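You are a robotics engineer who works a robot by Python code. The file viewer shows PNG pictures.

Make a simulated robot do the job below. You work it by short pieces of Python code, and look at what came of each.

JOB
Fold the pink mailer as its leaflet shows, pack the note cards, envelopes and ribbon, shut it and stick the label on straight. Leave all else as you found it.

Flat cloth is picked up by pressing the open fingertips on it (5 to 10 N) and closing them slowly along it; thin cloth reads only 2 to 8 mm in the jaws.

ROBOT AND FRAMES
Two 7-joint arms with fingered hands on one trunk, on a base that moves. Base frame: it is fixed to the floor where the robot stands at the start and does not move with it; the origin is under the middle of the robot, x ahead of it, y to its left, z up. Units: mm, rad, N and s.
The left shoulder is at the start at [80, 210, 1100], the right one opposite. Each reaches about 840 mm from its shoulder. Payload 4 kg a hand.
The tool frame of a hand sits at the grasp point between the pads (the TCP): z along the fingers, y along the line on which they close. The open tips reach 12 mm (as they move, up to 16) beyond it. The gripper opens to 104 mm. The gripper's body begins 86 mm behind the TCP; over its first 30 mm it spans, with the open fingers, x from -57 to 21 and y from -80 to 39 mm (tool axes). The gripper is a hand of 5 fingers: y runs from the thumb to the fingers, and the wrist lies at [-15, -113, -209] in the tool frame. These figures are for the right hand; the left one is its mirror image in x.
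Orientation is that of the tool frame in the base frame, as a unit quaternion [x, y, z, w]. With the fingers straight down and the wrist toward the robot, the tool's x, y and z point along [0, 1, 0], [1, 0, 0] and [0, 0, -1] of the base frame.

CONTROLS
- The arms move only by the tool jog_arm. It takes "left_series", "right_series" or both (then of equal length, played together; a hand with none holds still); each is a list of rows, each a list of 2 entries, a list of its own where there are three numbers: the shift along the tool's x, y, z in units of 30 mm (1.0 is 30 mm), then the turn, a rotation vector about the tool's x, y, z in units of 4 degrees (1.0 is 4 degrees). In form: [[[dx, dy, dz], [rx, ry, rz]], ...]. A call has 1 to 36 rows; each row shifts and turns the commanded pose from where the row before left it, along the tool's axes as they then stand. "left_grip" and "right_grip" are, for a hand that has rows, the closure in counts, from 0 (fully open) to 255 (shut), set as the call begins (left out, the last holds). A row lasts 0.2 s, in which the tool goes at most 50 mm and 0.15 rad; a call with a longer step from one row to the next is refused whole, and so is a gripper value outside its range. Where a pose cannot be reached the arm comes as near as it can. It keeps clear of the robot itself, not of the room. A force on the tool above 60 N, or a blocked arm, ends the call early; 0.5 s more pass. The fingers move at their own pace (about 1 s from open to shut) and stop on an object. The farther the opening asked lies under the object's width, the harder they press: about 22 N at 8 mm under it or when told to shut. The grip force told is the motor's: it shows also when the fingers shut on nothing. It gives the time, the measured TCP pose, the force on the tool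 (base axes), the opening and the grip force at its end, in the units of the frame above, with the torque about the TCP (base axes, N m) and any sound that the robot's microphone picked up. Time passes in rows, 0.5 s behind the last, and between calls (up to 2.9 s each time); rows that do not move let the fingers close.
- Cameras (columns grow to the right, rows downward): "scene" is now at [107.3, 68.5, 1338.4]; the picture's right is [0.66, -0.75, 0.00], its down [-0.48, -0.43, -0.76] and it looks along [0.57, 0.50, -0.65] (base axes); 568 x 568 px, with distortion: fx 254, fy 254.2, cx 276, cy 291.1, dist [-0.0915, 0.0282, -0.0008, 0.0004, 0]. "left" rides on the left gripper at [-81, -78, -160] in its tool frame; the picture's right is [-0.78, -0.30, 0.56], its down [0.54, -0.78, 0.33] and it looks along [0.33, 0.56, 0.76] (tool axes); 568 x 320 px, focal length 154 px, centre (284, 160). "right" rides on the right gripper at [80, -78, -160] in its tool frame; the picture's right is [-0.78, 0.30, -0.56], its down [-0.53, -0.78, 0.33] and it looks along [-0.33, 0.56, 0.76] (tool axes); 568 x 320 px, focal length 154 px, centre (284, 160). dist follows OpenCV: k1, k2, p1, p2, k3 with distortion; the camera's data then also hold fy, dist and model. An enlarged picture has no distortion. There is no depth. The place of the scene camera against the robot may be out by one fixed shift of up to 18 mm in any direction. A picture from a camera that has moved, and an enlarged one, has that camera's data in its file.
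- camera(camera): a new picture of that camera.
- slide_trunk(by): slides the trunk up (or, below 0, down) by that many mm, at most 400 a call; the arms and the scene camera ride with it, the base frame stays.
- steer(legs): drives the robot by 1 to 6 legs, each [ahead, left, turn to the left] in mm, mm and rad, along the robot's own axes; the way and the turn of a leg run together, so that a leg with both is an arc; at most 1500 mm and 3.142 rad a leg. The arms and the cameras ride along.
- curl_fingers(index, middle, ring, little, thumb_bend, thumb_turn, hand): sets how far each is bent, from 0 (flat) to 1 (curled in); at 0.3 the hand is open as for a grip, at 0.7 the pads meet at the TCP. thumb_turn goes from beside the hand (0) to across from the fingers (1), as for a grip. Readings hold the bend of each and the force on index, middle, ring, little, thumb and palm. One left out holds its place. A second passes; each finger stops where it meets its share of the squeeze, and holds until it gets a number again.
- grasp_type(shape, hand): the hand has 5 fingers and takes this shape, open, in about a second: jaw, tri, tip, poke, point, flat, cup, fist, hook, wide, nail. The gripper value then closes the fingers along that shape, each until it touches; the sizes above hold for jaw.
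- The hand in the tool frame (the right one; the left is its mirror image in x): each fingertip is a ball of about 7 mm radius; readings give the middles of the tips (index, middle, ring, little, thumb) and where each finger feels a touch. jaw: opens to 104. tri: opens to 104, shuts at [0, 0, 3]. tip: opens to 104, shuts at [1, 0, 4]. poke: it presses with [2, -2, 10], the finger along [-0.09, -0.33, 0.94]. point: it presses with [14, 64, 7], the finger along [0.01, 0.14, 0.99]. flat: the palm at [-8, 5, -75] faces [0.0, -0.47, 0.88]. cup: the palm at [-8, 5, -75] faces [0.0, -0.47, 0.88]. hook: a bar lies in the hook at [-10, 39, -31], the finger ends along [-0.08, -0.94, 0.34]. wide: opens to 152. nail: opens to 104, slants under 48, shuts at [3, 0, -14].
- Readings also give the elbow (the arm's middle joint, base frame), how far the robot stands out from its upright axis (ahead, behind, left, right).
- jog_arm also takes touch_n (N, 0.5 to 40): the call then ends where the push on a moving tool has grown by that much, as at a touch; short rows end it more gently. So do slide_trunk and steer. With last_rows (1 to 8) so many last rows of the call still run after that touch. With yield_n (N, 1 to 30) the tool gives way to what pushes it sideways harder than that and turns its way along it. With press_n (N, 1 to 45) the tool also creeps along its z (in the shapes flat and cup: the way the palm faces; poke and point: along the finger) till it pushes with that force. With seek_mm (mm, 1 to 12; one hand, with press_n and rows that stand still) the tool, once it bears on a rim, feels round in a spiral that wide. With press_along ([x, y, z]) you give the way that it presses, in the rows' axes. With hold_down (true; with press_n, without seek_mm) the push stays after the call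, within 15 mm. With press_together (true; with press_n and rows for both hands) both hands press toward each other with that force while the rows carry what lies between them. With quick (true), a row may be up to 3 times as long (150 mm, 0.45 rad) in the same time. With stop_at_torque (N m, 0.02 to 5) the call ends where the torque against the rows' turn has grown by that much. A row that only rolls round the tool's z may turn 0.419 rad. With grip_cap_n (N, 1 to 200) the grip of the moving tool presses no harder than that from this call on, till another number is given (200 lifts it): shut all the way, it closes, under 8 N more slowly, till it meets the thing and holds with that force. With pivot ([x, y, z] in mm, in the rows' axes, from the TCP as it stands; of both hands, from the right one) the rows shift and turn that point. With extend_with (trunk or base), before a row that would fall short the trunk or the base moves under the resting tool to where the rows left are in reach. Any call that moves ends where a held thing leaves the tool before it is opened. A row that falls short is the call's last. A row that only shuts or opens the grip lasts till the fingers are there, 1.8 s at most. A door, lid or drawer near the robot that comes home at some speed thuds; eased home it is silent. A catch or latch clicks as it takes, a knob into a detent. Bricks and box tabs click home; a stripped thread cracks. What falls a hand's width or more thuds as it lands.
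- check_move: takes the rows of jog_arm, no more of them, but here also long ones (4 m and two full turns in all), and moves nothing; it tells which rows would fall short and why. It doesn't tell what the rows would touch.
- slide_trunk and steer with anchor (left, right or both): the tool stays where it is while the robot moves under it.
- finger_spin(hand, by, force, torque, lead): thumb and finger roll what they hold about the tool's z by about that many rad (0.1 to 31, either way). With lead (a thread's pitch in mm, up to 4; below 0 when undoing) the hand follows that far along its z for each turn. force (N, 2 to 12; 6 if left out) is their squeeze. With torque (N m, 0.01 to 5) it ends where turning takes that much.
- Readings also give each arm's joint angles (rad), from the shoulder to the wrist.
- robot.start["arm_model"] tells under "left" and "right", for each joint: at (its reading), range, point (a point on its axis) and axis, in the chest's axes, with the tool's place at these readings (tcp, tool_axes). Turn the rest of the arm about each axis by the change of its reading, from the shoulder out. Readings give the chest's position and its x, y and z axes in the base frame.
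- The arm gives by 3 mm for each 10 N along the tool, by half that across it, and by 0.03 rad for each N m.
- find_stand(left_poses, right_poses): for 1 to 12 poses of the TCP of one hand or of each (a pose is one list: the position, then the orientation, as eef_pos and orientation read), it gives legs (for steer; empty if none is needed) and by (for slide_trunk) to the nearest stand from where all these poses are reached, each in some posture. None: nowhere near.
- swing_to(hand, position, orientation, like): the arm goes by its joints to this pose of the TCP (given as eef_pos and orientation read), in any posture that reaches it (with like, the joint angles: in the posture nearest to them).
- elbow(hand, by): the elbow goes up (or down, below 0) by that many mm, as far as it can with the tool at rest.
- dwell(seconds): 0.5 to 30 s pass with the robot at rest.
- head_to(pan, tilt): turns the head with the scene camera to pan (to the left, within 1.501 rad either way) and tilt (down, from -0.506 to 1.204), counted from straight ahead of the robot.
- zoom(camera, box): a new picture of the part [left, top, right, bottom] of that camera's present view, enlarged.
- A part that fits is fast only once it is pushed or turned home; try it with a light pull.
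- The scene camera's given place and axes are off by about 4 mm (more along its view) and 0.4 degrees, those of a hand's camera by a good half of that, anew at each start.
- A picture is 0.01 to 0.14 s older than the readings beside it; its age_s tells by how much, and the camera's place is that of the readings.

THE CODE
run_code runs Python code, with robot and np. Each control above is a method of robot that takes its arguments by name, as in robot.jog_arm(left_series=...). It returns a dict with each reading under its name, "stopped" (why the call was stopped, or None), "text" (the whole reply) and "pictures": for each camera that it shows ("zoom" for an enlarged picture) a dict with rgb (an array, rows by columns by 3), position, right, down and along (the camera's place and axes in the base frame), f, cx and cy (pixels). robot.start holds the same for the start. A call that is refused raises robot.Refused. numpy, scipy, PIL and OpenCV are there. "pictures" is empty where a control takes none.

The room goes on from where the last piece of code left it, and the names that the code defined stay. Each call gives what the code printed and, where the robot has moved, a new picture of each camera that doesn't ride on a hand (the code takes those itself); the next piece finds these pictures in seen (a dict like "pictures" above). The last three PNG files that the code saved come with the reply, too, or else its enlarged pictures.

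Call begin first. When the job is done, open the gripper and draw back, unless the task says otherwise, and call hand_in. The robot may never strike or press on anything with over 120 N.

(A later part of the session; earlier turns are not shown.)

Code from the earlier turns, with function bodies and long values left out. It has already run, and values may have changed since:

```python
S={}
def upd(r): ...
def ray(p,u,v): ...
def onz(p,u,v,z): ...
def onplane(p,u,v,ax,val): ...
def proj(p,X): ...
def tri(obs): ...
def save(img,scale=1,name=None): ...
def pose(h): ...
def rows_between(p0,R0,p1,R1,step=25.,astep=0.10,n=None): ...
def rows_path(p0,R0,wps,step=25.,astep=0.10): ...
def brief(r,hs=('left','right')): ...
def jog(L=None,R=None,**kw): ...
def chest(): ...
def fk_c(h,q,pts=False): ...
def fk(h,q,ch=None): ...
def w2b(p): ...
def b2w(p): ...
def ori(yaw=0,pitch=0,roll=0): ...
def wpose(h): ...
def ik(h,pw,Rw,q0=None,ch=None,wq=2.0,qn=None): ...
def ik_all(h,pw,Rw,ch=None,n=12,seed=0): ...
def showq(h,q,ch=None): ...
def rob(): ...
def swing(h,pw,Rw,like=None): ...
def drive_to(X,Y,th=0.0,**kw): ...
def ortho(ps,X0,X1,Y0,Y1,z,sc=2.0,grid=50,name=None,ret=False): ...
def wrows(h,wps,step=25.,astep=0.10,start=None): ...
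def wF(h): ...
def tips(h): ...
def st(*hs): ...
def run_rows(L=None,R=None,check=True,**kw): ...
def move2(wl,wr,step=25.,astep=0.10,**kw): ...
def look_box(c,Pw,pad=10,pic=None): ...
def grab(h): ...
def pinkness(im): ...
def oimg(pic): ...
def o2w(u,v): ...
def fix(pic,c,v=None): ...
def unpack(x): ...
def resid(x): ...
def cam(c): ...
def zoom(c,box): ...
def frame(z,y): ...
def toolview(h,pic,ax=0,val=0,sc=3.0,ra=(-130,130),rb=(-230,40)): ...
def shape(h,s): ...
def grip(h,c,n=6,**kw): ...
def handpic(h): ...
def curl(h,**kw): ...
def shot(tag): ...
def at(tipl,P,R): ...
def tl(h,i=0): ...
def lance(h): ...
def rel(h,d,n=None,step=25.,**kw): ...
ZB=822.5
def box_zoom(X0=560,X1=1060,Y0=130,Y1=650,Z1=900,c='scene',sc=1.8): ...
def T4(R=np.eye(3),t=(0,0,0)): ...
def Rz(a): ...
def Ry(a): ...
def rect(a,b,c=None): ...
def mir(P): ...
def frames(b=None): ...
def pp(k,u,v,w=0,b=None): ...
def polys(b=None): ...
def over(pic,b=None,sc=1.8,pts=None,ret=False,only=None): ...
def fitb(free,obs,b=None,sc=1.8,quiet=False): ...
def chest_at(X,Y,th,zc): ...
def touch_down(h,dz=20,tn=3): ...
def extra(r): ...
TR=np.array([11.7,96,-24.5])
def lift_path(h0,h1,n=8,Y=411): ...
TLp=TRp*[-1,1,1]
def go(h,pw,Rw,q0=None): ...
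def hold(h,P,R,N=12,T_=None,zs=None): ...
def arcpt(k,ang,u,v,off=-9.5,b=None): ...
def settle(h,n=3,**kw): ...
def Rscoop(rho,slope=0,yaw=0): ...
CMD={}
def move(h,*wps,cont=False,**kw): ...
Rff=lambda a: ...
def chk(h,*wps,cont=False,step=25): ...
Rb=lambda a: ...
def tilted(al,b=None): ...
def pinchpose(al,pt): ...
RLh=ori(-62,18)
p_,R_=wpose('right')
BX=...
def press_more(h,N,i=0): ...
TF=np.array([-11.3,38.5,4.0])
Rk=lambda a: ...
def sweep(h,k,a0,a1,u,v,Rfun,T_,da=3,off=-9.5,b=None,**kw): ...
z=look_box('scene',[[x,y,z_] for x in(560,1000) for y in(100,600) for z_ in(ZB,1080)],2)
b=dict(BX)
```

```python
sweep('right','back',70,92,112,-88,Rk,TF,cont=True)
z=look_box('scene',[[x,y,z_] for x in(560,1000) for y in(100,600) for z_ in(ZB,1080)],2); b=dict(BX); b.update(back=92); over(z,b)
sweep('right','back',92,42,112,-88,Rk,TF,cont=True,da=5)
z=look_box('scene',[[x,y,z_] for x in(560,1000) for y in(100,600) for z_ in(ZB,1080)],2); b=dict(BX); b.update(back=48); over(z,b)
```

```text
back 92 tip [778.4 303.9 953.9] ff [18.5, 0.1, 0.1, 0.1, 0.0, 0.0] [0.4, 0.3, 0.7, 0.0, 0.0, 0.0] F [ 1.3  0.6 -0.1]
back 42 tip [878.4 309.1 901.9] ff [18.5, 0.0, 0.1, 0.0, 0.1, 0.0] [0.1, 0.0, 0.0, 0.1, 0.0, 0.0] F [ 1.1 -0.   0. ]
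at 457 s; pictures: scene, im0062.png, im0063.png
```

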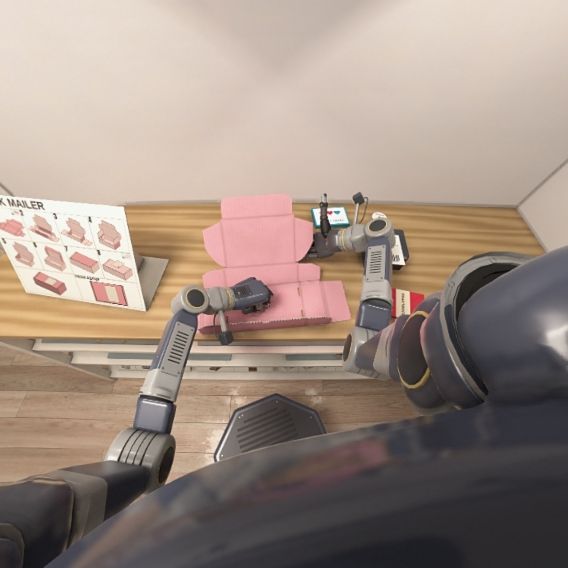

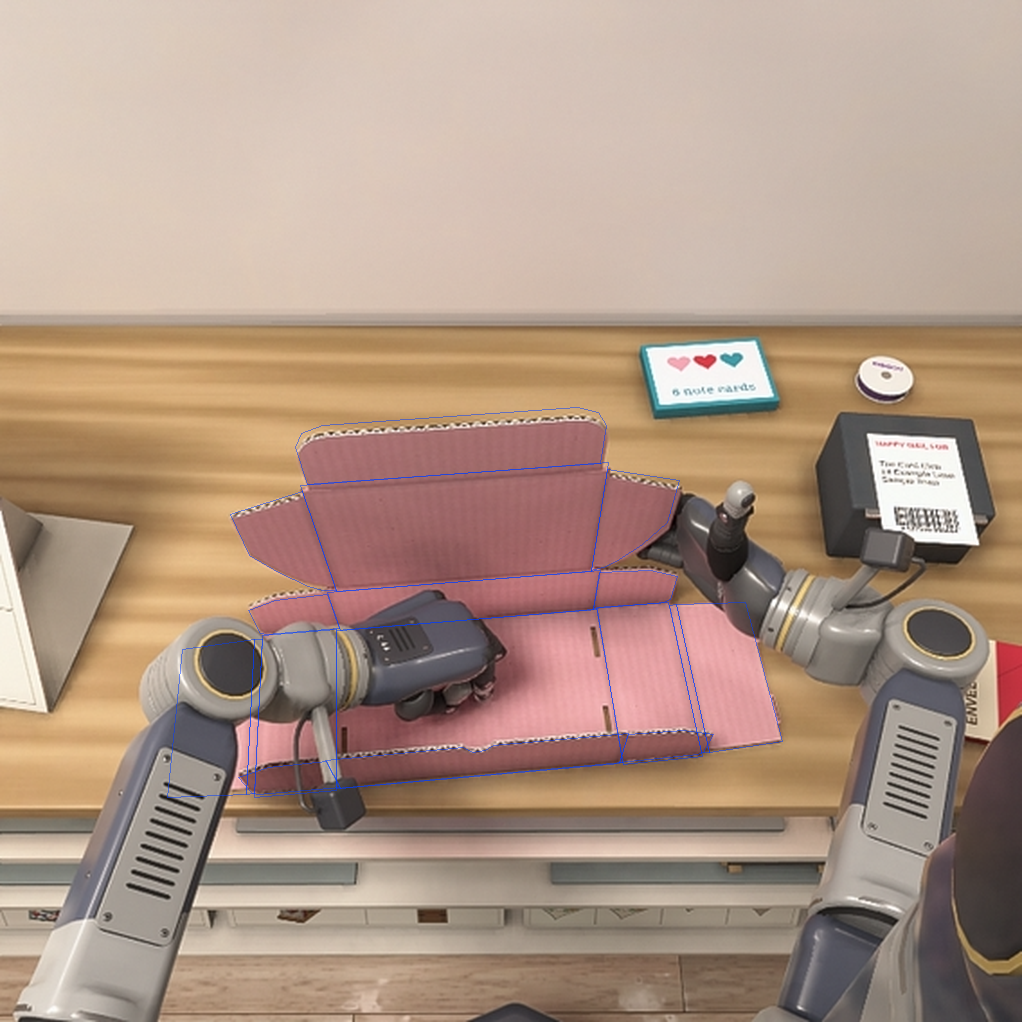

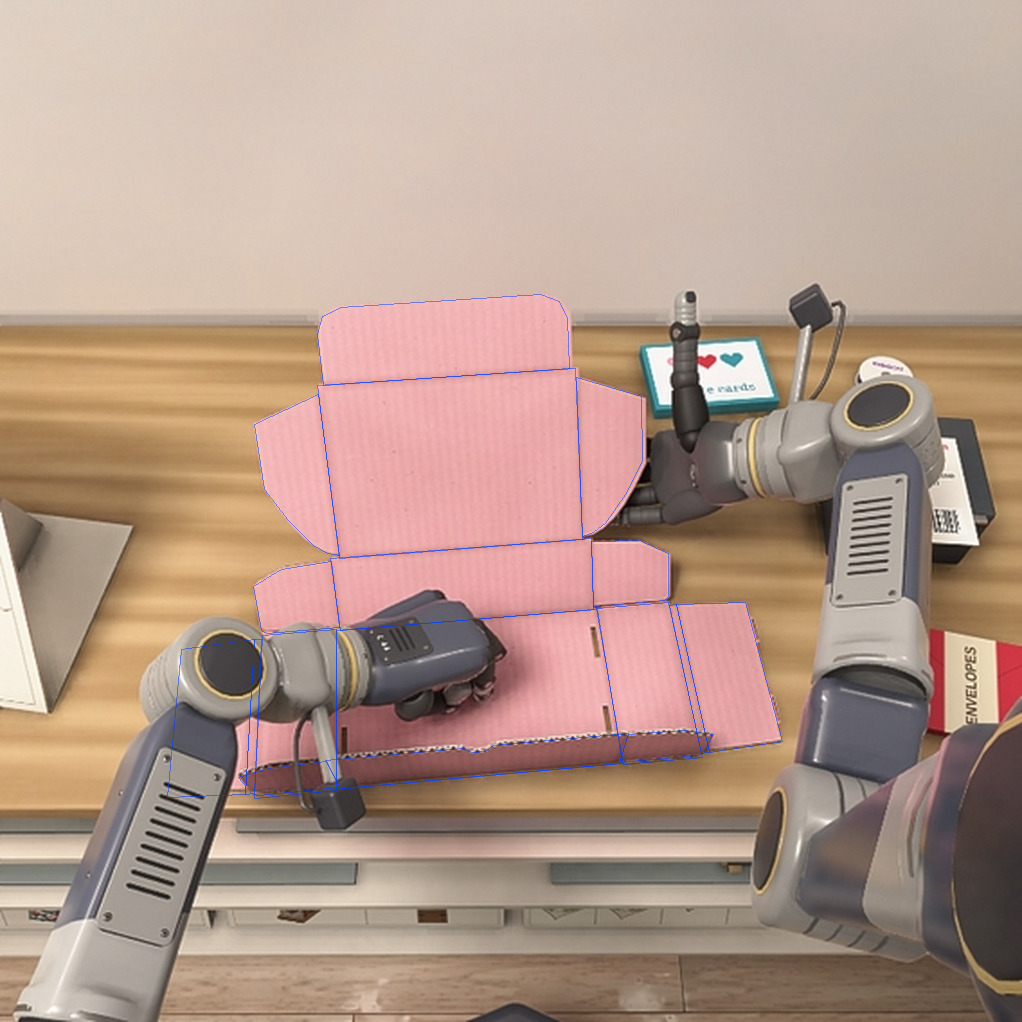

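```python
BX['back']=48
move('left',at(TLp,[685,385,930],RLh),step=12)
Rs=ori(BX['yaw']-20,0)
Pc=pp('base',0,215)
move('left',(Pc+[0,0,110],Rs)); shape('left','jaw'); grip('left',45,grip_cap_n=200); print(S['left_fingertips'])
move('left',(Pc+[0,0,20],Rs),step=12); touch_down('left',16,3); st('left')
def press_F(h,N):
    for k in range(5):
        f=wF(h)[2]
        if f>N-3: break
        rel(h,[0,0,-min(3,(N-f)/4)],n=3,check=False)
    print(h,S[h+'_finger forces'],wF(h))
press_F('left',28); print(tips('left'))
z=look_box('scene',[[x,y,z_] for x in(560,1000) for y in(100,700) for z_ in(ZB,1080)],2); over(z)
```

```text
[[-5.5, 49.5, 2.8], [11.3, 50.2, 3.8], [26.7, 51.1, 0.4], [43.1, 48.9, -15.4], [0.9, -50.3, 4.4]]
  >> stopped in row 11 (left hand): the force on the tool changed by as much as was asked; the commanded pose now lies on the row's line, as far along as the tool got
 left: p=[675.9 595.7 834.4] z=[ 0. -0. -1.] y=[ 0.97 -0.26  0.  ] F=[-0.2 -0.3  0.9] w=84.9 q=[-0.15  0.12 -0.03  1.59  0.3  -1.12 -0.51] ff=[0.0, 0.0, 0.0, 0.0, 0.9, 0.0]
  >> stopped in row 2 (left hand): the held thing left the tool; the commanded pose is now the measured one
left [0.1, 10.7, 0.1, 0.0, 9.7, 0.0] [-2.98 -1.05 19.2 ]
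[[724.01 574.68 831.79]
 [726.71 591.96 831.93]
 [733.71 606.96 835.85]
 [735.56 622.12 851.28]
 [628.53 607.48 830.07]]
at 475 s; pictures: scene, im0064.png
```

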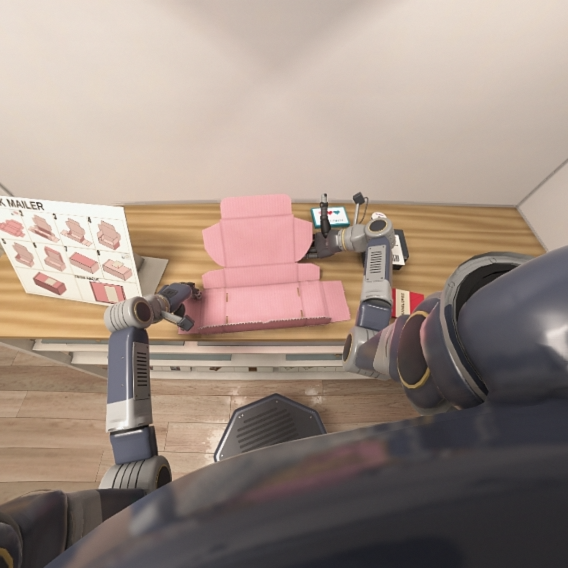

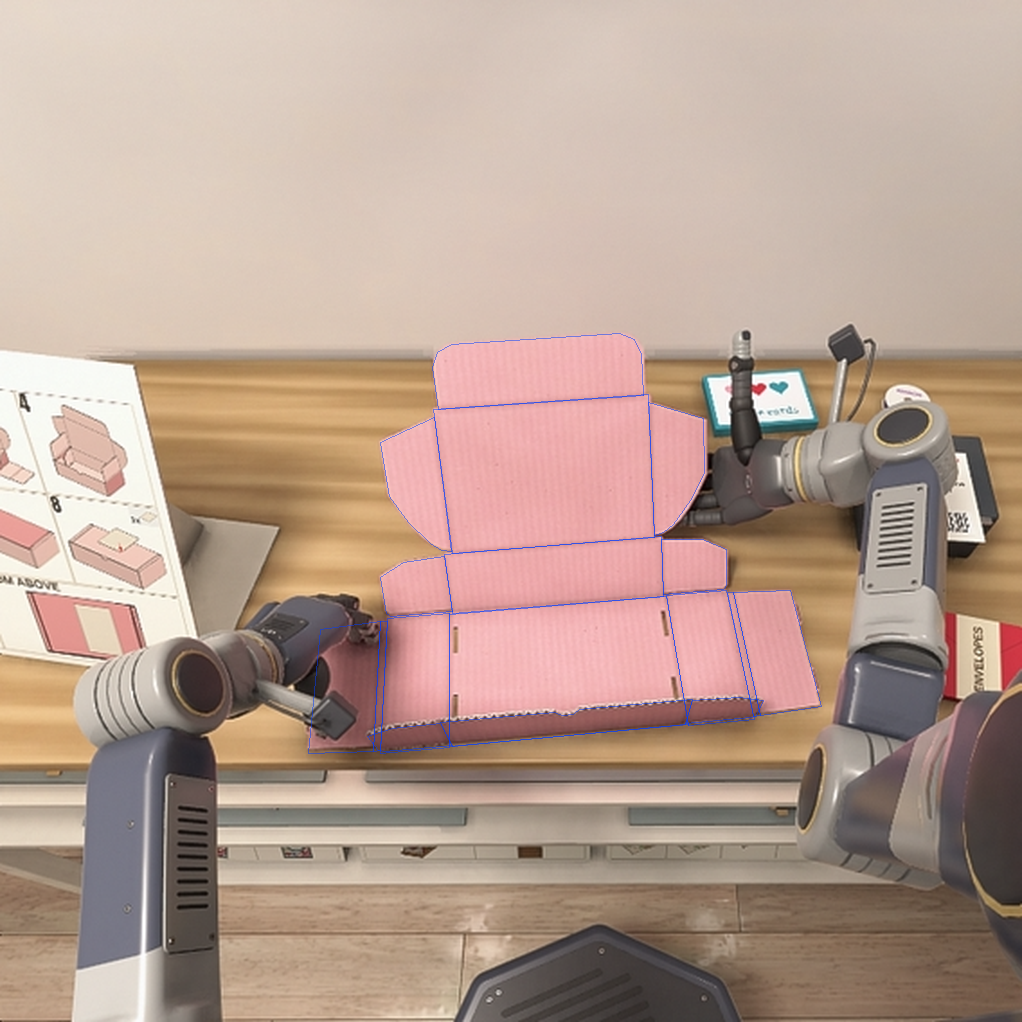

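```python
press_F('left',28)
def tobox(P,b=None): return (np.linalg.inv(frames(b)['base'])@np.r_[P,1])[:3]
KP={'little':(-44,57,-19),'littlePIP':(-47,55,-50),'lMCP':(-50,31,-80),'heel':(-50,-25,-105),'flange':(-15,-60,-140),'wrist':(-15,-113,-209)}
for a_ in(110,125,137):
    p_,R_=at(TF,arcpt('back',a_,112,-88),Rk(a_)); print(a_,{k:tobox(p_+R_.apply(v)).round().tolist() for k,v in KP.items()})
chk('right',*[at(TF,arcpt('back',a_,112,-88),Rk(a_)) for a_ in np.arange(45,138,4)],cont=True)
```

```text
left [0.1, 13.0, 0.0, 0.0, 11.9, 0.2] [-3.54 -1.94 25.2 ]
110 {'little': [67.0, -116.0, 85.0], 'littlePIP': [65.0, -147.0, 88.0], 'lMCP': [42.0, -178.0, 87.0], 'heel': [-13.0, -205.0, 83.0], 'flange': [-54.0, -233.0, 118.0], 'wrist': [-106.0, -302.0, 124.0]}
125 {'little': [42.0, -118.0, 79.0], 'littlePIP': [41.0, -149.0, 85.0], 'lMCP': [19.0, -180.0, 85.0], 'heel': [-35.0, -208.0, 78.0], 'flange': [-78.0, -234.0, 112.0], 'wrist': [-129.0, -304.0, 120.0]}
137 {'little': [25.0, -119.0, 68.0], 'littlePIP': [24.0, -149.0, 77.0], 'lMCP': [2.0, -181.0, 78.0], 'heel': [-51.0, -210.0, 72.0], 'flange': [-96.0, -234.0, 106.0], 'wrist': [-146.0, -304.0, 116.0]}
25 every row is in reach
at 476 s; pictures: scene
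```

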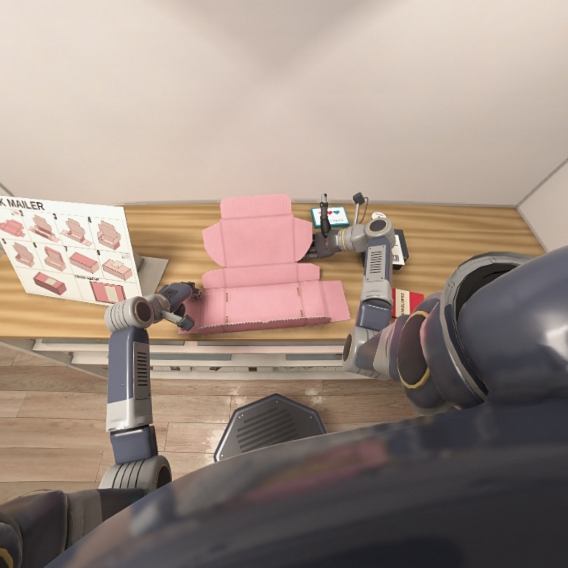

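```python
for a0,a1 in((42,90),(90,115),(115,134)): sweep('right','back',a0,a1,112,-88,Rk,TF,cont=True)
z=look_box('scene',[[x,y,z_] for x in(540,850) for y in(130,650) for z_ in(ZB,1030)],2); b=dict(BX); b.update(back=134); over(z,b)
pl=cam('left'); over(pl,b,2)
```

```text
back 90 tip [788.9 300.3 952. ] ff [0.0, 9.1, 0.1, 0.0, 15.2, 0.1] [0.2, 0.5, 0.8, 0.0, 0.0, 0.0] F [ 1.3 -0.2 -0.1]
back 115 tip [729.4 300.1 944.7] ff [0.1, 12.8, 0.1, 0.0, 12.0, 0.1] [0.1, 0.7, 0.8, 0.1, 0.1, 0.1] F [1.8 0.4 1. ]
back 134 tip [694.5 297.3 926.8] ff [0.1, 11.6, 0.1, 0.1, 12.0, 0.0] [0.0, 0.0, 2.8, 0.0, 0.0, 0.0] F [ 1.2 -0.2  2.3]
at 484 s; pictures: scene, im0065.png, im0066.png
```

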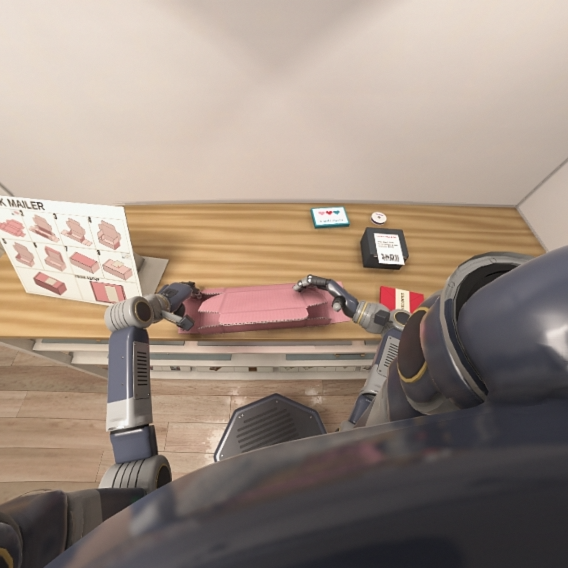

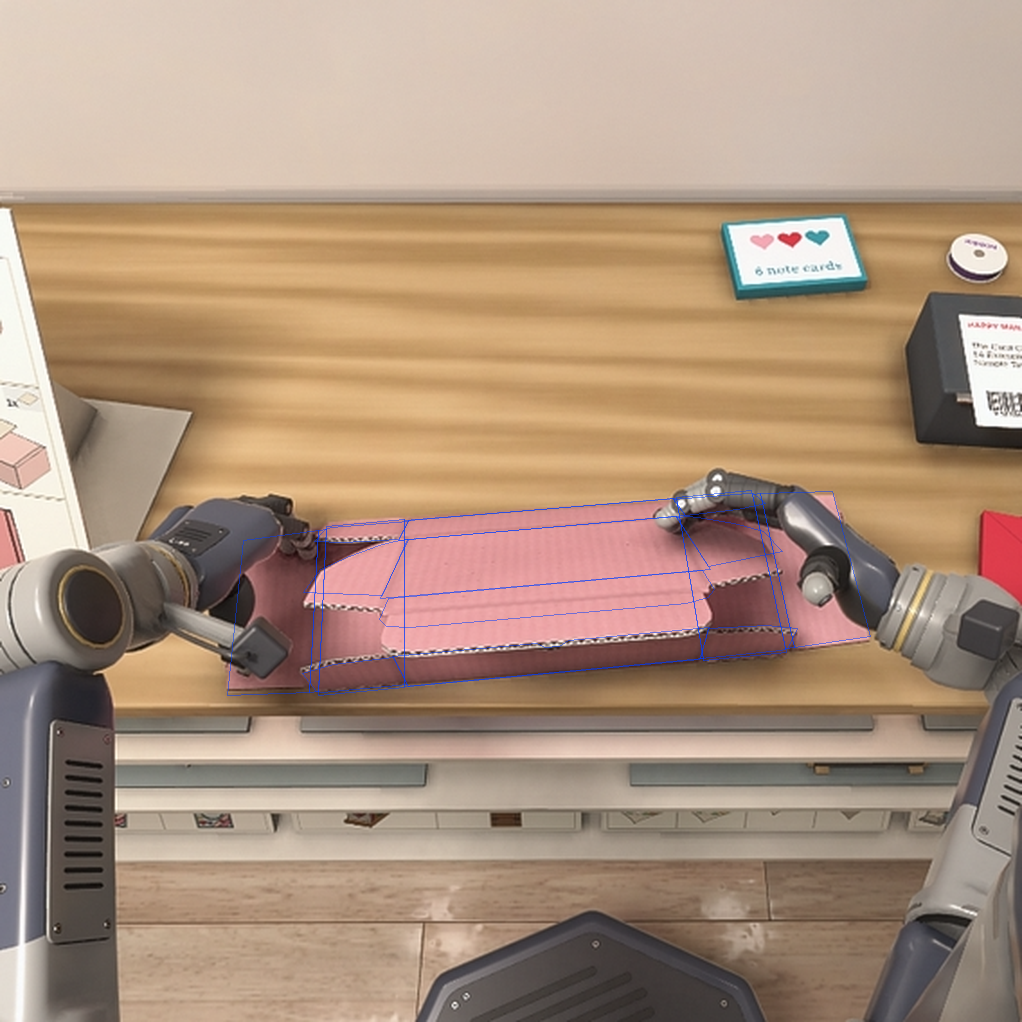

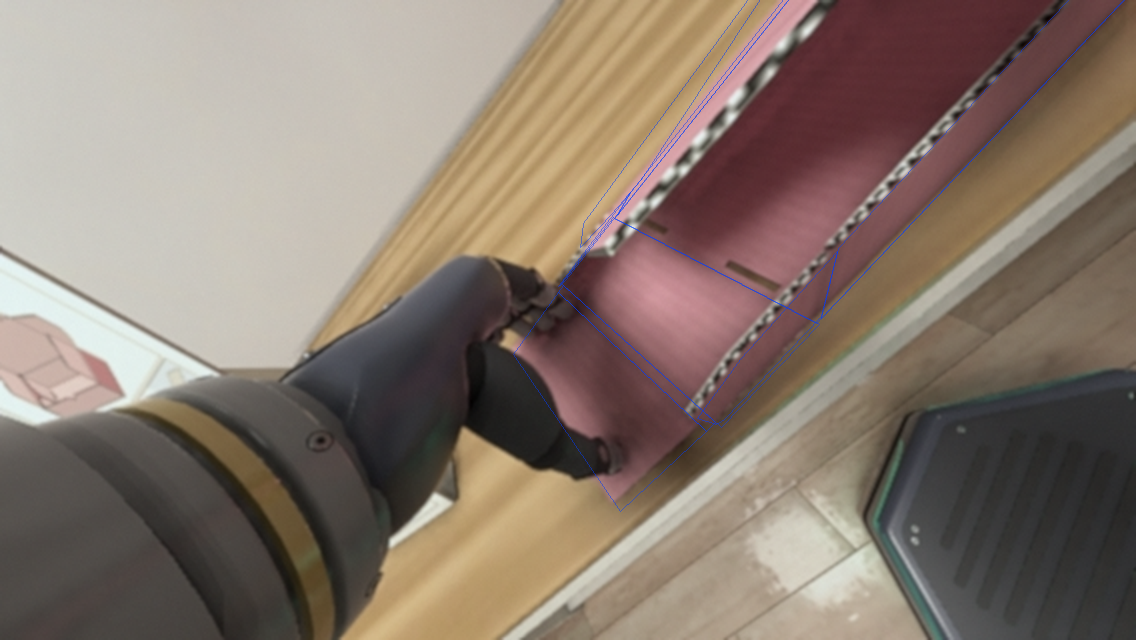

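```python
sweep('right','back',134,137,112,-88,Rk,TF,cont=True)
sweep('right','back',137,76,112,-88,Rk,TF,cont=True,da=4)
z=look_box('scene',[[x,y,z_] for x in(600,830) for y in(130,650) for z_ in(ZB,1090)],2); b=dict(BX); b.update(back=88); over(z,b)
pr=cam('right'); over(pr,b,2)
```

```text
back 137 tip [689.6 297.  922.5] ff [0.1, 11.4, 0.0, 0.1, 12.6, 0.0] [0.1, 0.0, 2.3, 0.0, 0.0, 0.0] F [0.3 0.  1.9]
back 76 tip [812.  304.2 946.6] ff [0.0, 11.5, 0.0, 0.0, 12.9, 0.0] [0.0, 0.1, 0.0, 0.0, 0.1, 0.0] F [-0.9  0.1 -1.3]
at 489 s; pictures: scene, im0067.png, im0068.png
```

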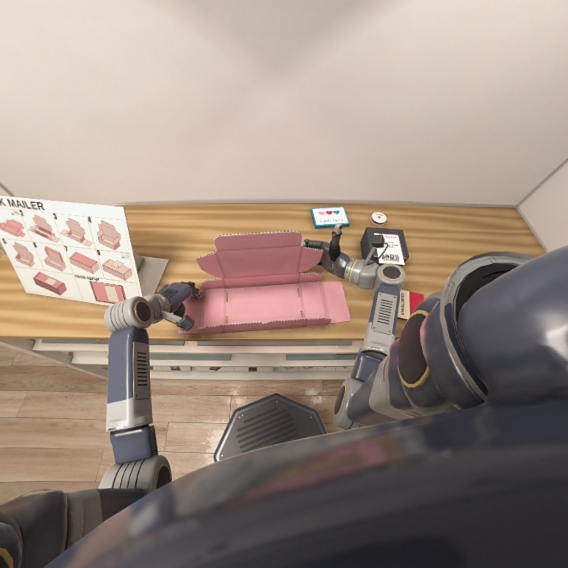

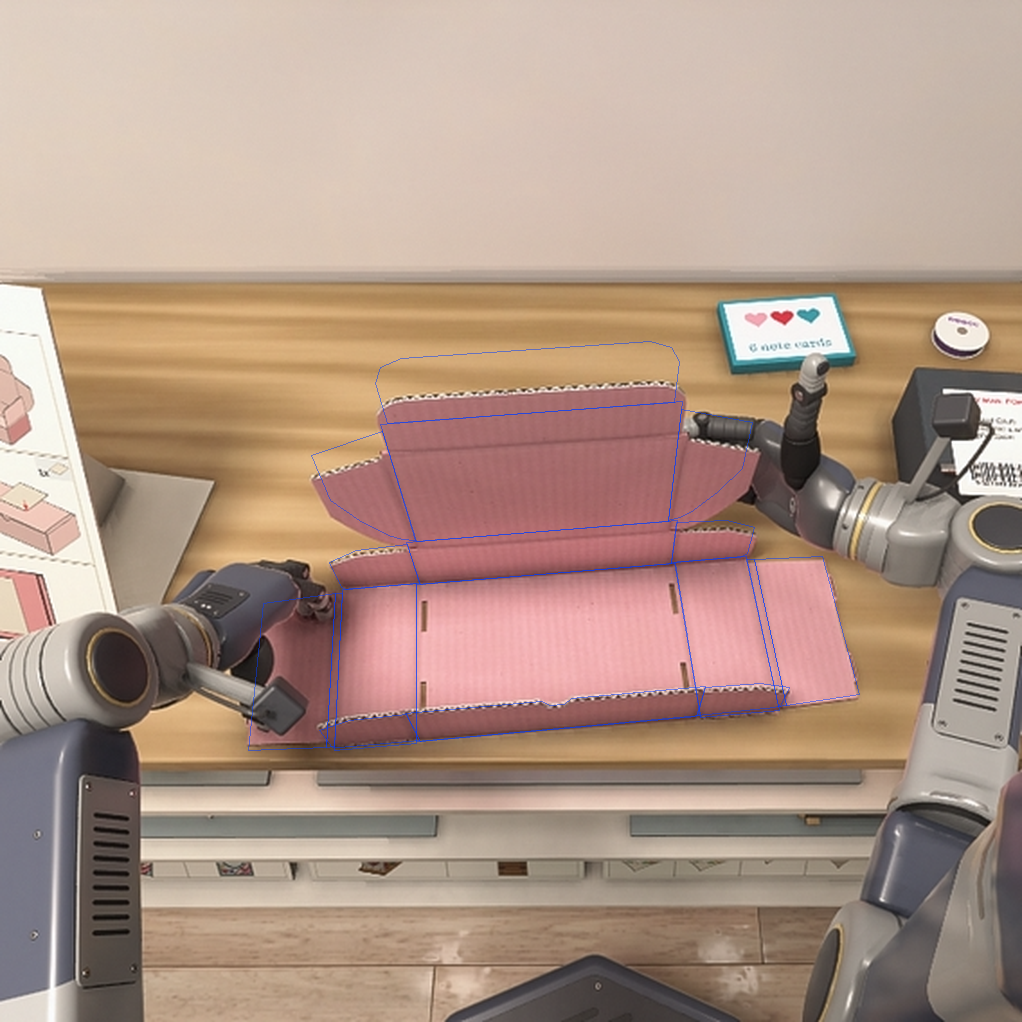

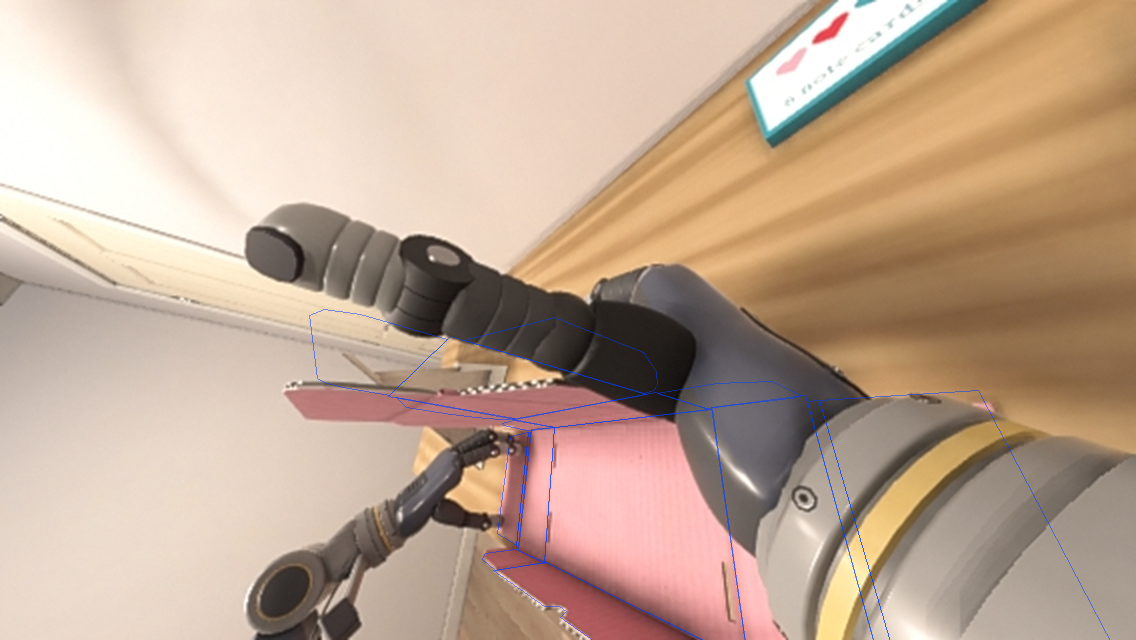

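```python
BX=fitb(['x','y','yaw','back','lid','front'],[(z,'iR',61,66.5,823,558),(z,'iR',61,-66.5,858,694),(z,'bR',67,45,755,533),(z,'bL',67,-45,330,564),(z,'dR',53,114,759,450),(z,'dL',53,-114,311,479),(z,'fR',67,-45,789,689),(z,'fL',67,45,318,727),(z,'back',0,-110.5,676,565),(z,'back',0,110.5,418,584),(z,'back',63.5,110.5,409,548),(z,'back',63.5,-110.5,677,529)],b)
p_,R_=wpose('right'); move('right',(p_+[0,-90,20],R_),(p_+[-60,-130,60],Rscoop(80,20,0)))
z=look_box('scene',[[x,y,z_] for x in(600,830) for y in(130,650) for z_ in(ZB,1090)],2); over(z)
```

```text
{'x': 694.7, 'y': 383.8, 'yaw': 4.6, 'back': 94.4, 'lid': 2.4, 'front': 88.1} res [0.4 2.2 0.8 0.6 1.1 1.  0.2 0.2 3.8 2.9 1.5 1.8]
at 492 s; pictures: scene, im0069.png
```

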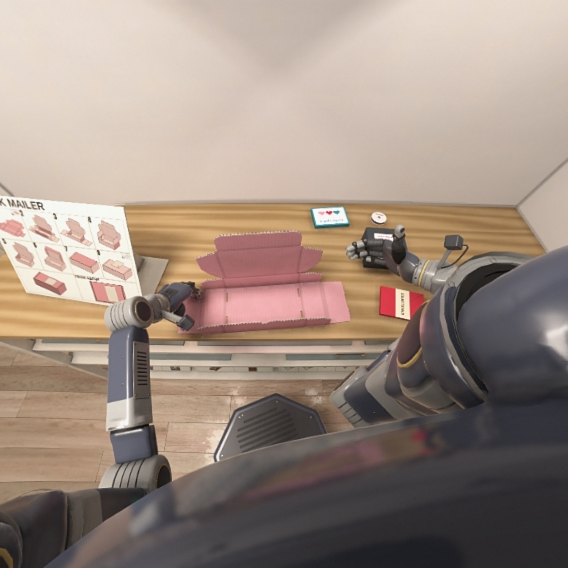

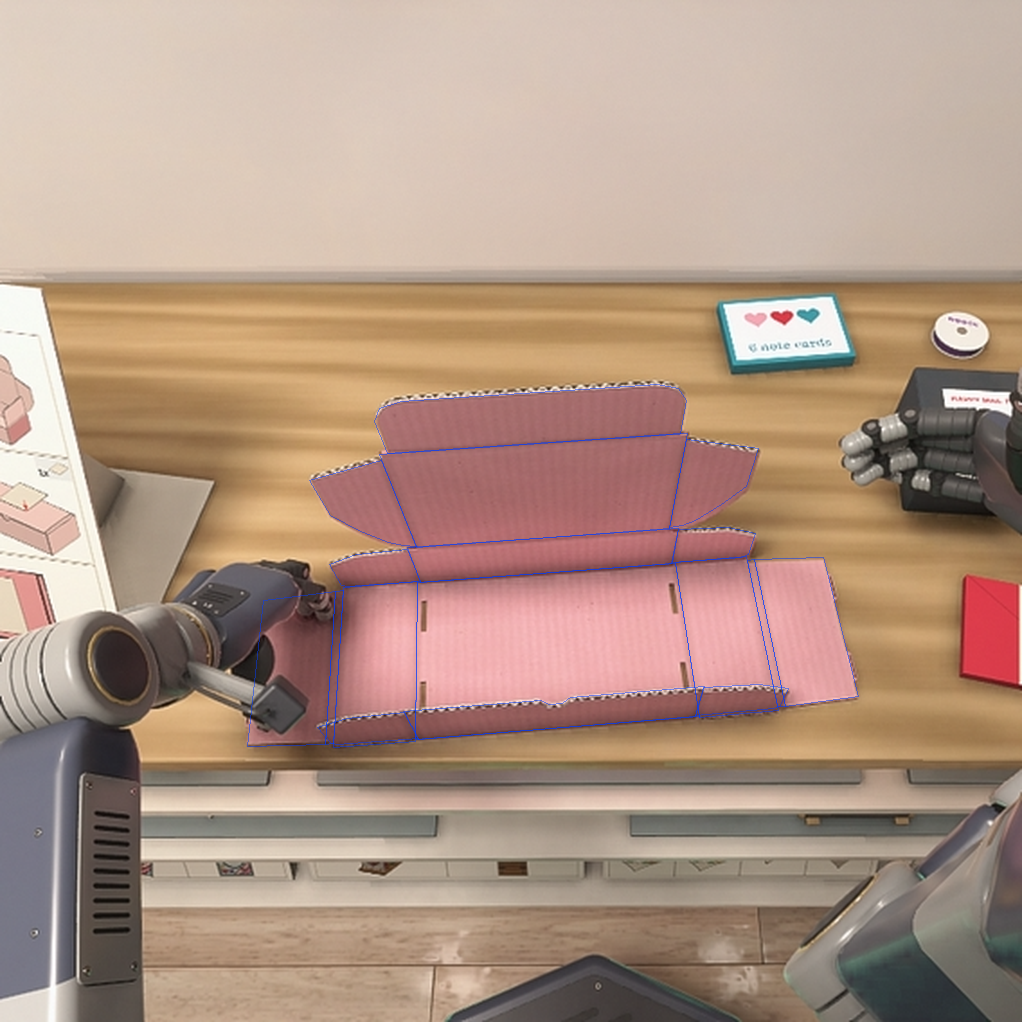

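```python
lance('right')
def bori(yaw,pitch,roll=0): return ori(BX['yaw']+yaw,pitch,roll)
def bp(x,y,h): return pp('base',x,y,h)
Rn=bori(35,5)
move('right',at(TR,bp(0,-220,160),bori(60,15)),at(TR,bp(10,-90,110),Rn),at(TR,bp(45,-60,82),Rn)); st('right')
sweep('right','back',100,76,80,-60,lambda a:Rn,TR,off=7.5)
sweep('right','back',76,106,80,-60,lambda a:Rn,TR,off=7.5,cont=True,da=6)
def bz(x0=-90,x1=90,y0=-260,y1=260,h1=265,c='scene'):
    return look_box(c,[bp(x,y,h) for x in(x0,x1) for y in(y0,y1) for h in(0,h1)],2)
z=bz(); over(z)
```

```text
right: p=[680.  259.  871.1] z=[ 0.07  0.05 -1.  ] y=[0.76 0.64 0.08] F=[-0.5  0.4 -0.4] w=45.3 q=[ 1.42 -0.48 -0.63  2.05  0.4  -1.38 -1.23] ff=[0.1, 0.1, 0.0, 0.1, 0.1, 0.0]
back 76 tip [788.2 333.3 905.1] ff [0.0, 10.7, 0.0, 0.0, 12.7, 0.0] [0.6, 0.1, 0.0, 0.0, 0.0, 0.1] F [-0.8 -0.1 -0.2]
back 106 tip [743.  328.3 896.8] ff [0.1, 12.1, 0.0, 0.0, 11.1, 0.0] [0.0, 0.0, 0.0, 0.0, 0.1, 0.0] F [-0.4 -0.6  0.6]
at 506 s; pictures: scene, im0070.png
```

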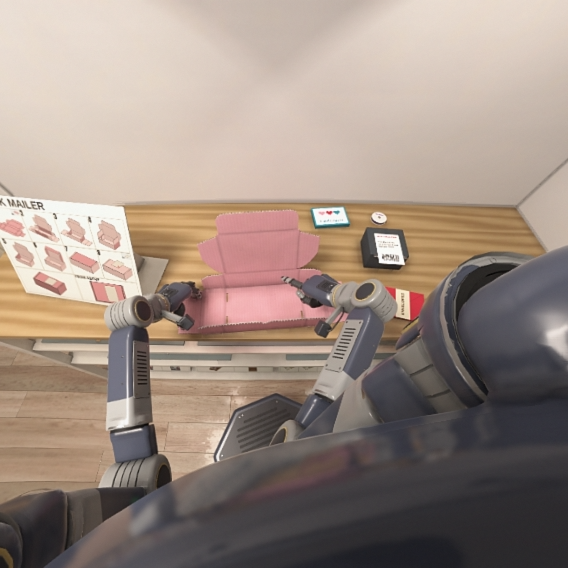

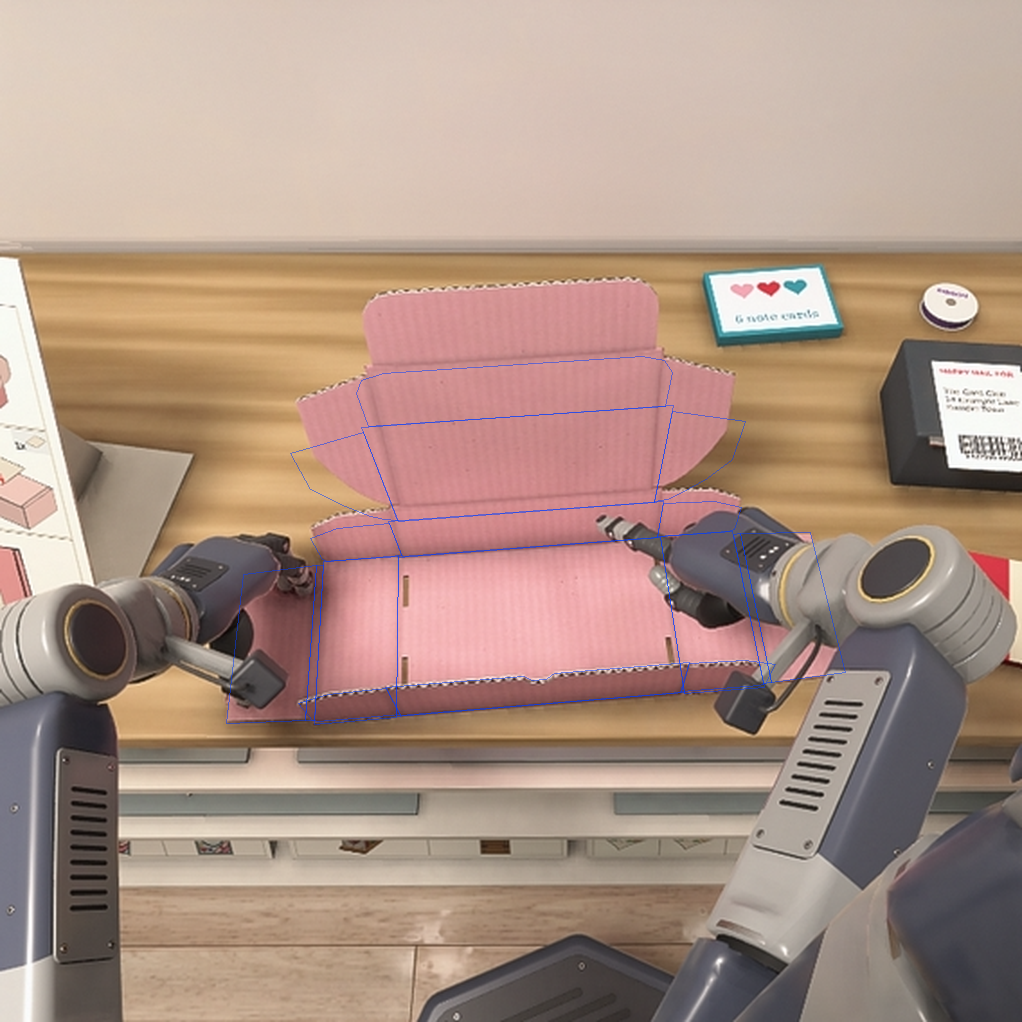

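```python
BX=fitb(['back','lid'],[(z,'bR',67,45,740,497),(z,'bL',67,-45,312,528),(z,'dR',53,114,735,375),(z,'dL',53,-114,297,402),(z,'back',63.5,110.5,389,510),(z,'back',63.5,-110.5,663,491)])
over(z)
```

```text
{'back': 83.3, 'lid': -2.8} res [1.5 1.8 1.2 1.6 0.8 1.5]
at 506 s; pictures: im0071.png
```

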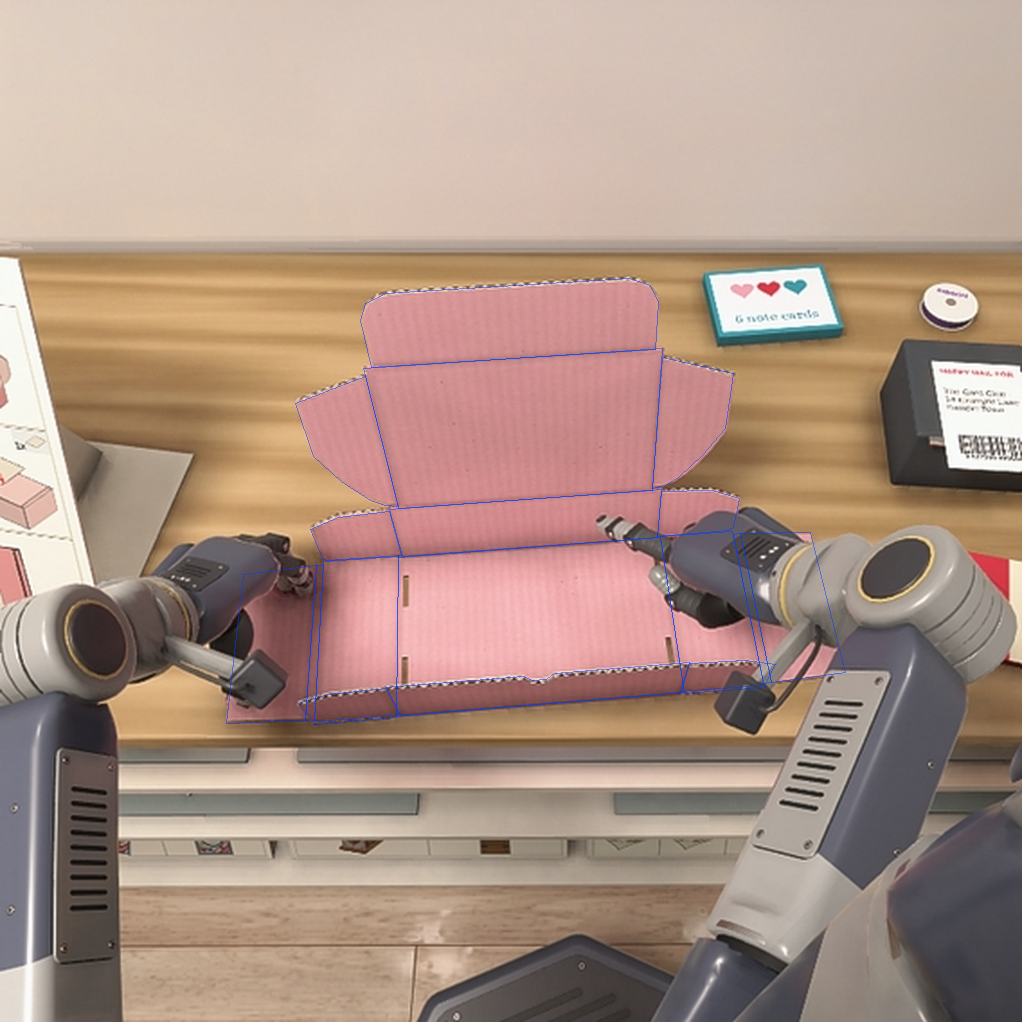

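```python
Re=lambda a: bori(np.interp(a,[0,60,140],[88,80,58]),-4)
move('right',at(TR,bp(10,-120,120),bori(45,5)),at(TR,bp(30,-235,110),bori(75,0)),at(TR,bp(95,-225,70),Re(0)))
move('right',at(TR,arcpt('bR',-10,52,27),Re(0)),step=12); print(tobox(tips('right')[0]),S['right_finger forces'])
for a0,a1 in((-10,45),(45,95),(95,138)): sweep('right','bR',a0,a1,51,27,Re,TR,cont=True,da=5)
z=bz(-90,110,-260,20,100); b=dict(BX); b['bR']=135; over(z,b)
```

```text
[  91.54 -157.01   25.31] [0.1, 0.0, 0.1, 0.1, 0.1, 0.1]
bR 45 tip [755.3 236.1 854.9] ff [0.1, 12.6, 0.0, 0.1, 12.1, 0.0] [0.6, 0.0, 0.0, 0.1, 0.0, 0.1] F [ 0.4 -0.8 -0.5]
bR 95 tip [727.6 266.8 851.3] ff [0.1, 10.7, 0.0, 0.0, 13.3, 0.0] [0.7, 0.1, 0.1, 0.1, 0.1, 0.0] F [-0.7 -1.  -0.5]
bR 138 tip [736.8 313.9 857.1] ff [0.1, 11.8, 0.0, 0.0, 12.4, 0.1] [1.0, 0.0, 0.1, 0.0, 0.1, 0.0] F [-0.9 -0.1 -0.1]
at 520 s; pictures: scene, im0072.png
```

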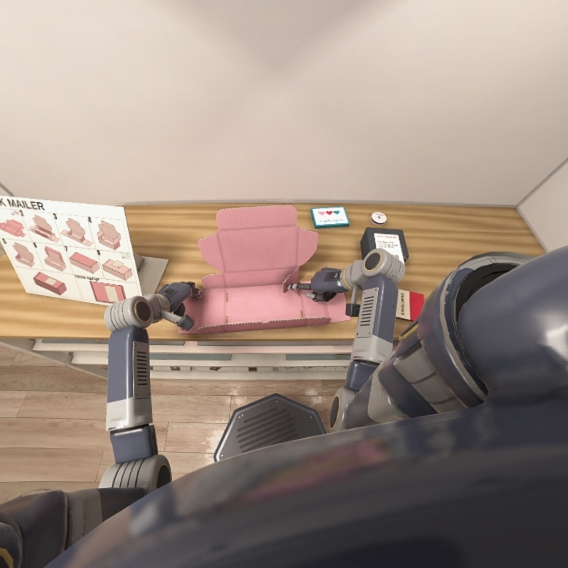

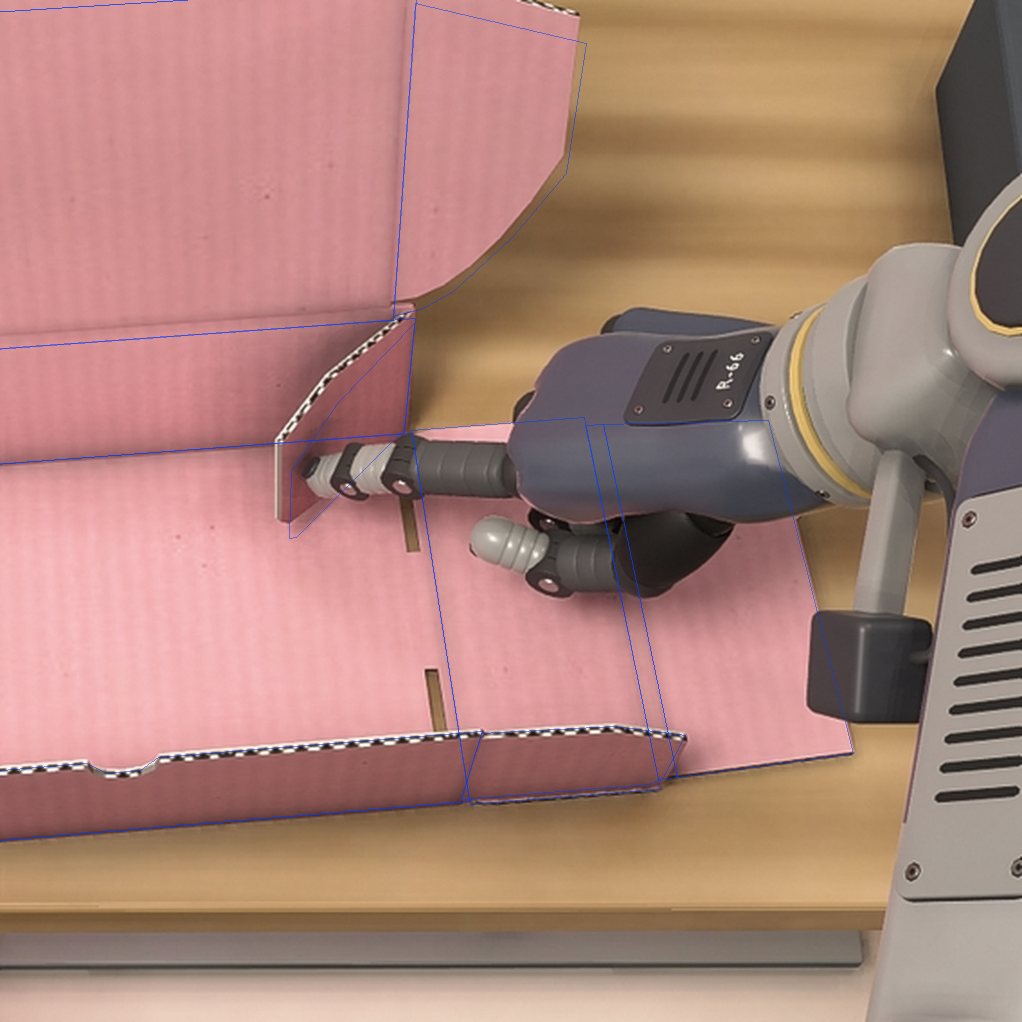

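```python
sweep('right','bR',138,70,51,27,Re,TR,cont=True,da=7)
Re2=lambda a: bori(np.interp(a,[0,50,140],[70,85,92]),-4)
move('right',at(TR,bp(0,-200,60),Re(70)),at(TR,bp(-20,-215,110),Re2(0)),cont=True)
z=bz(-90,110,-260,20,100); b=dict(BX); b['bR']=92; over(z,b)
```

```text
bR 70 tip [734.9 250.9 853.9] ff [0.0, 10.2, 0.0, 0.1, 13.6, 0.0] [0.0, 0.0, 0.1, 0.0, 0.0, 0.1] F [-0.4 -0.1 -0.6]
at 526 s; pictures: scene, im0073.png
```

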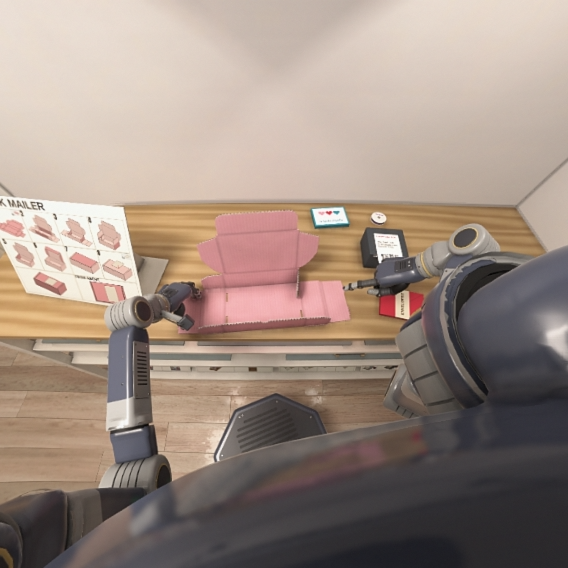

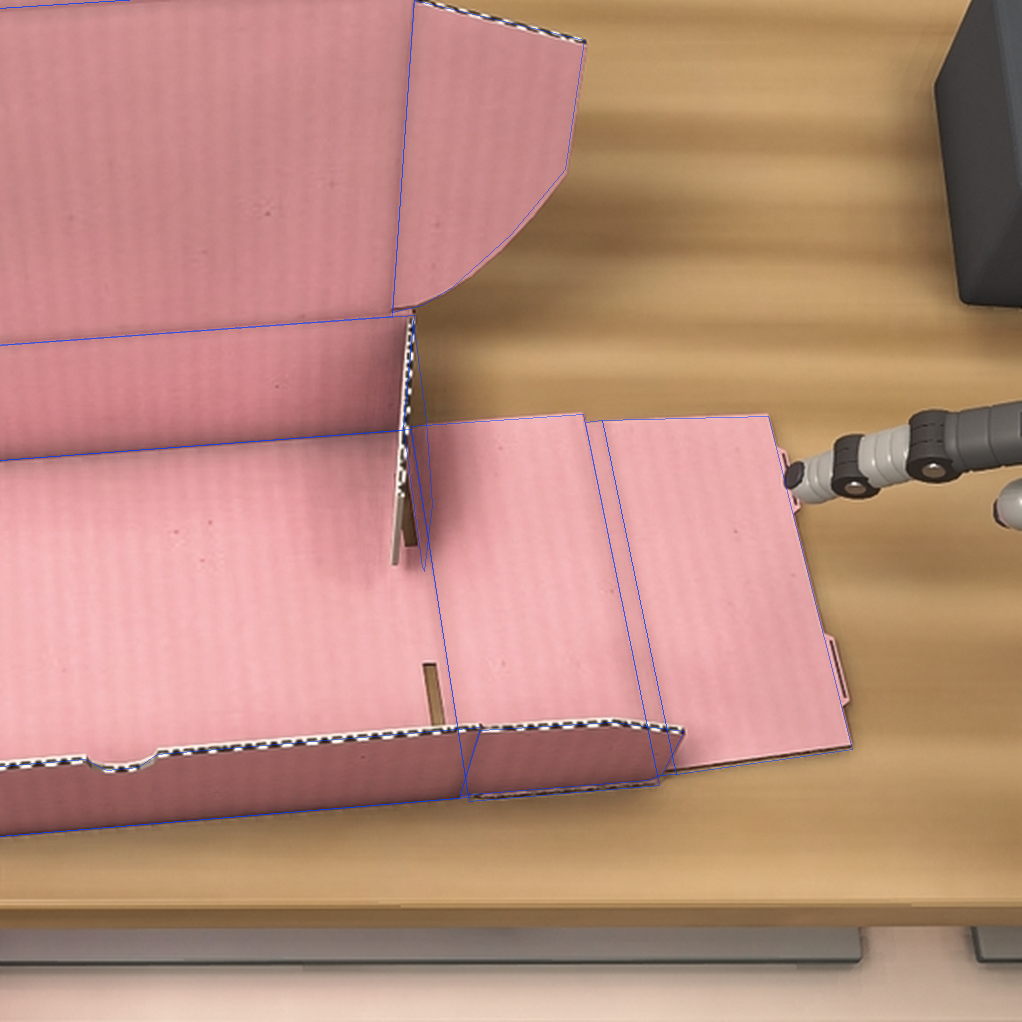

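```python
BX=fitb(['bR'],[(z,'bR',67,6,395,564)],b)
move('right',at(TR,bp(-95,-215,100),Re2(0)),at(TR,bp(-100,-190,50),Re2(0)))
move('right',at(TR,arcpt('fR',-10,52,-27),Re2(0)),step=12); print(tobox(tips('right')[0]),S['right_finger forces'])
for a0,a1 in((-10,45),(45,95),(95,129)): sweep('right','fR',a0,a1,51,-27,Re2,TR,cont=True,da=5)
z=bz(-90,110,-260,20,100); b=dict(BX); b['fR']=130; over(z,b)
sweep('right','fR',129,70,51,-27,Re2,TR,cont=True,da=7)
move('right',at(TR,bp(-20,-200,60),Re(70)),at(TR,bp(-20,-235,110),Re2(0)),cont=True)
z=bz(-90,110,-260,20,100); b=dict(BX); b['fR']=92; over(z,b)
```

```text
{'bR': 100.8} res [6.9]
Traceback (most recent call last):
  File "code75", line 3, in <module>
    move('right',at(TR,bp(-95,-215,100),Re2(0)),at(TR,bp(-100,-190,50),Re2(0)))
    ~~~~^^^^^^^^^^^^^^^^^^^^^^^^^^^^^^^^^^^^^^^^^^^^^^^^^^^^^^^^^^^^^^^^^^^^^^^
  File "code48", line 5, in move
    r=_move(h,*wps,start=(CMD[h] if cont else None),**kw)
  File "code17", line 32, in move
    return run_rows(**{('L' if h=='left' else 'R'):rows},**kw)
  File "code17", line 26, in run_rows
    if not c.startswith('every row is in reach'): raise RuntimeError(c)
                                                  ^^^^^^^^^^^^^^^^^^^^^
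RuntimeError: right hand would fall short: row 1, 2, 3 (row 1: joint 1, 6 at its end (1 is at the shoulder); short by 10.0 mm and 0.0 rad; another posture of the arm reaches the last pose; with extend_with the robot looks for a place from which the rows are in reach)
right fingertips at the last pose, as now bent (base frame): [[541.0, 341.0, 873.0], [562.0, 241.0, 911.0], [577.0, 238.0, 917.0], [589.0, 238.0, 921.0], [541.0, 282.0, 885.0]]
at 526 s; pictures: scene
```

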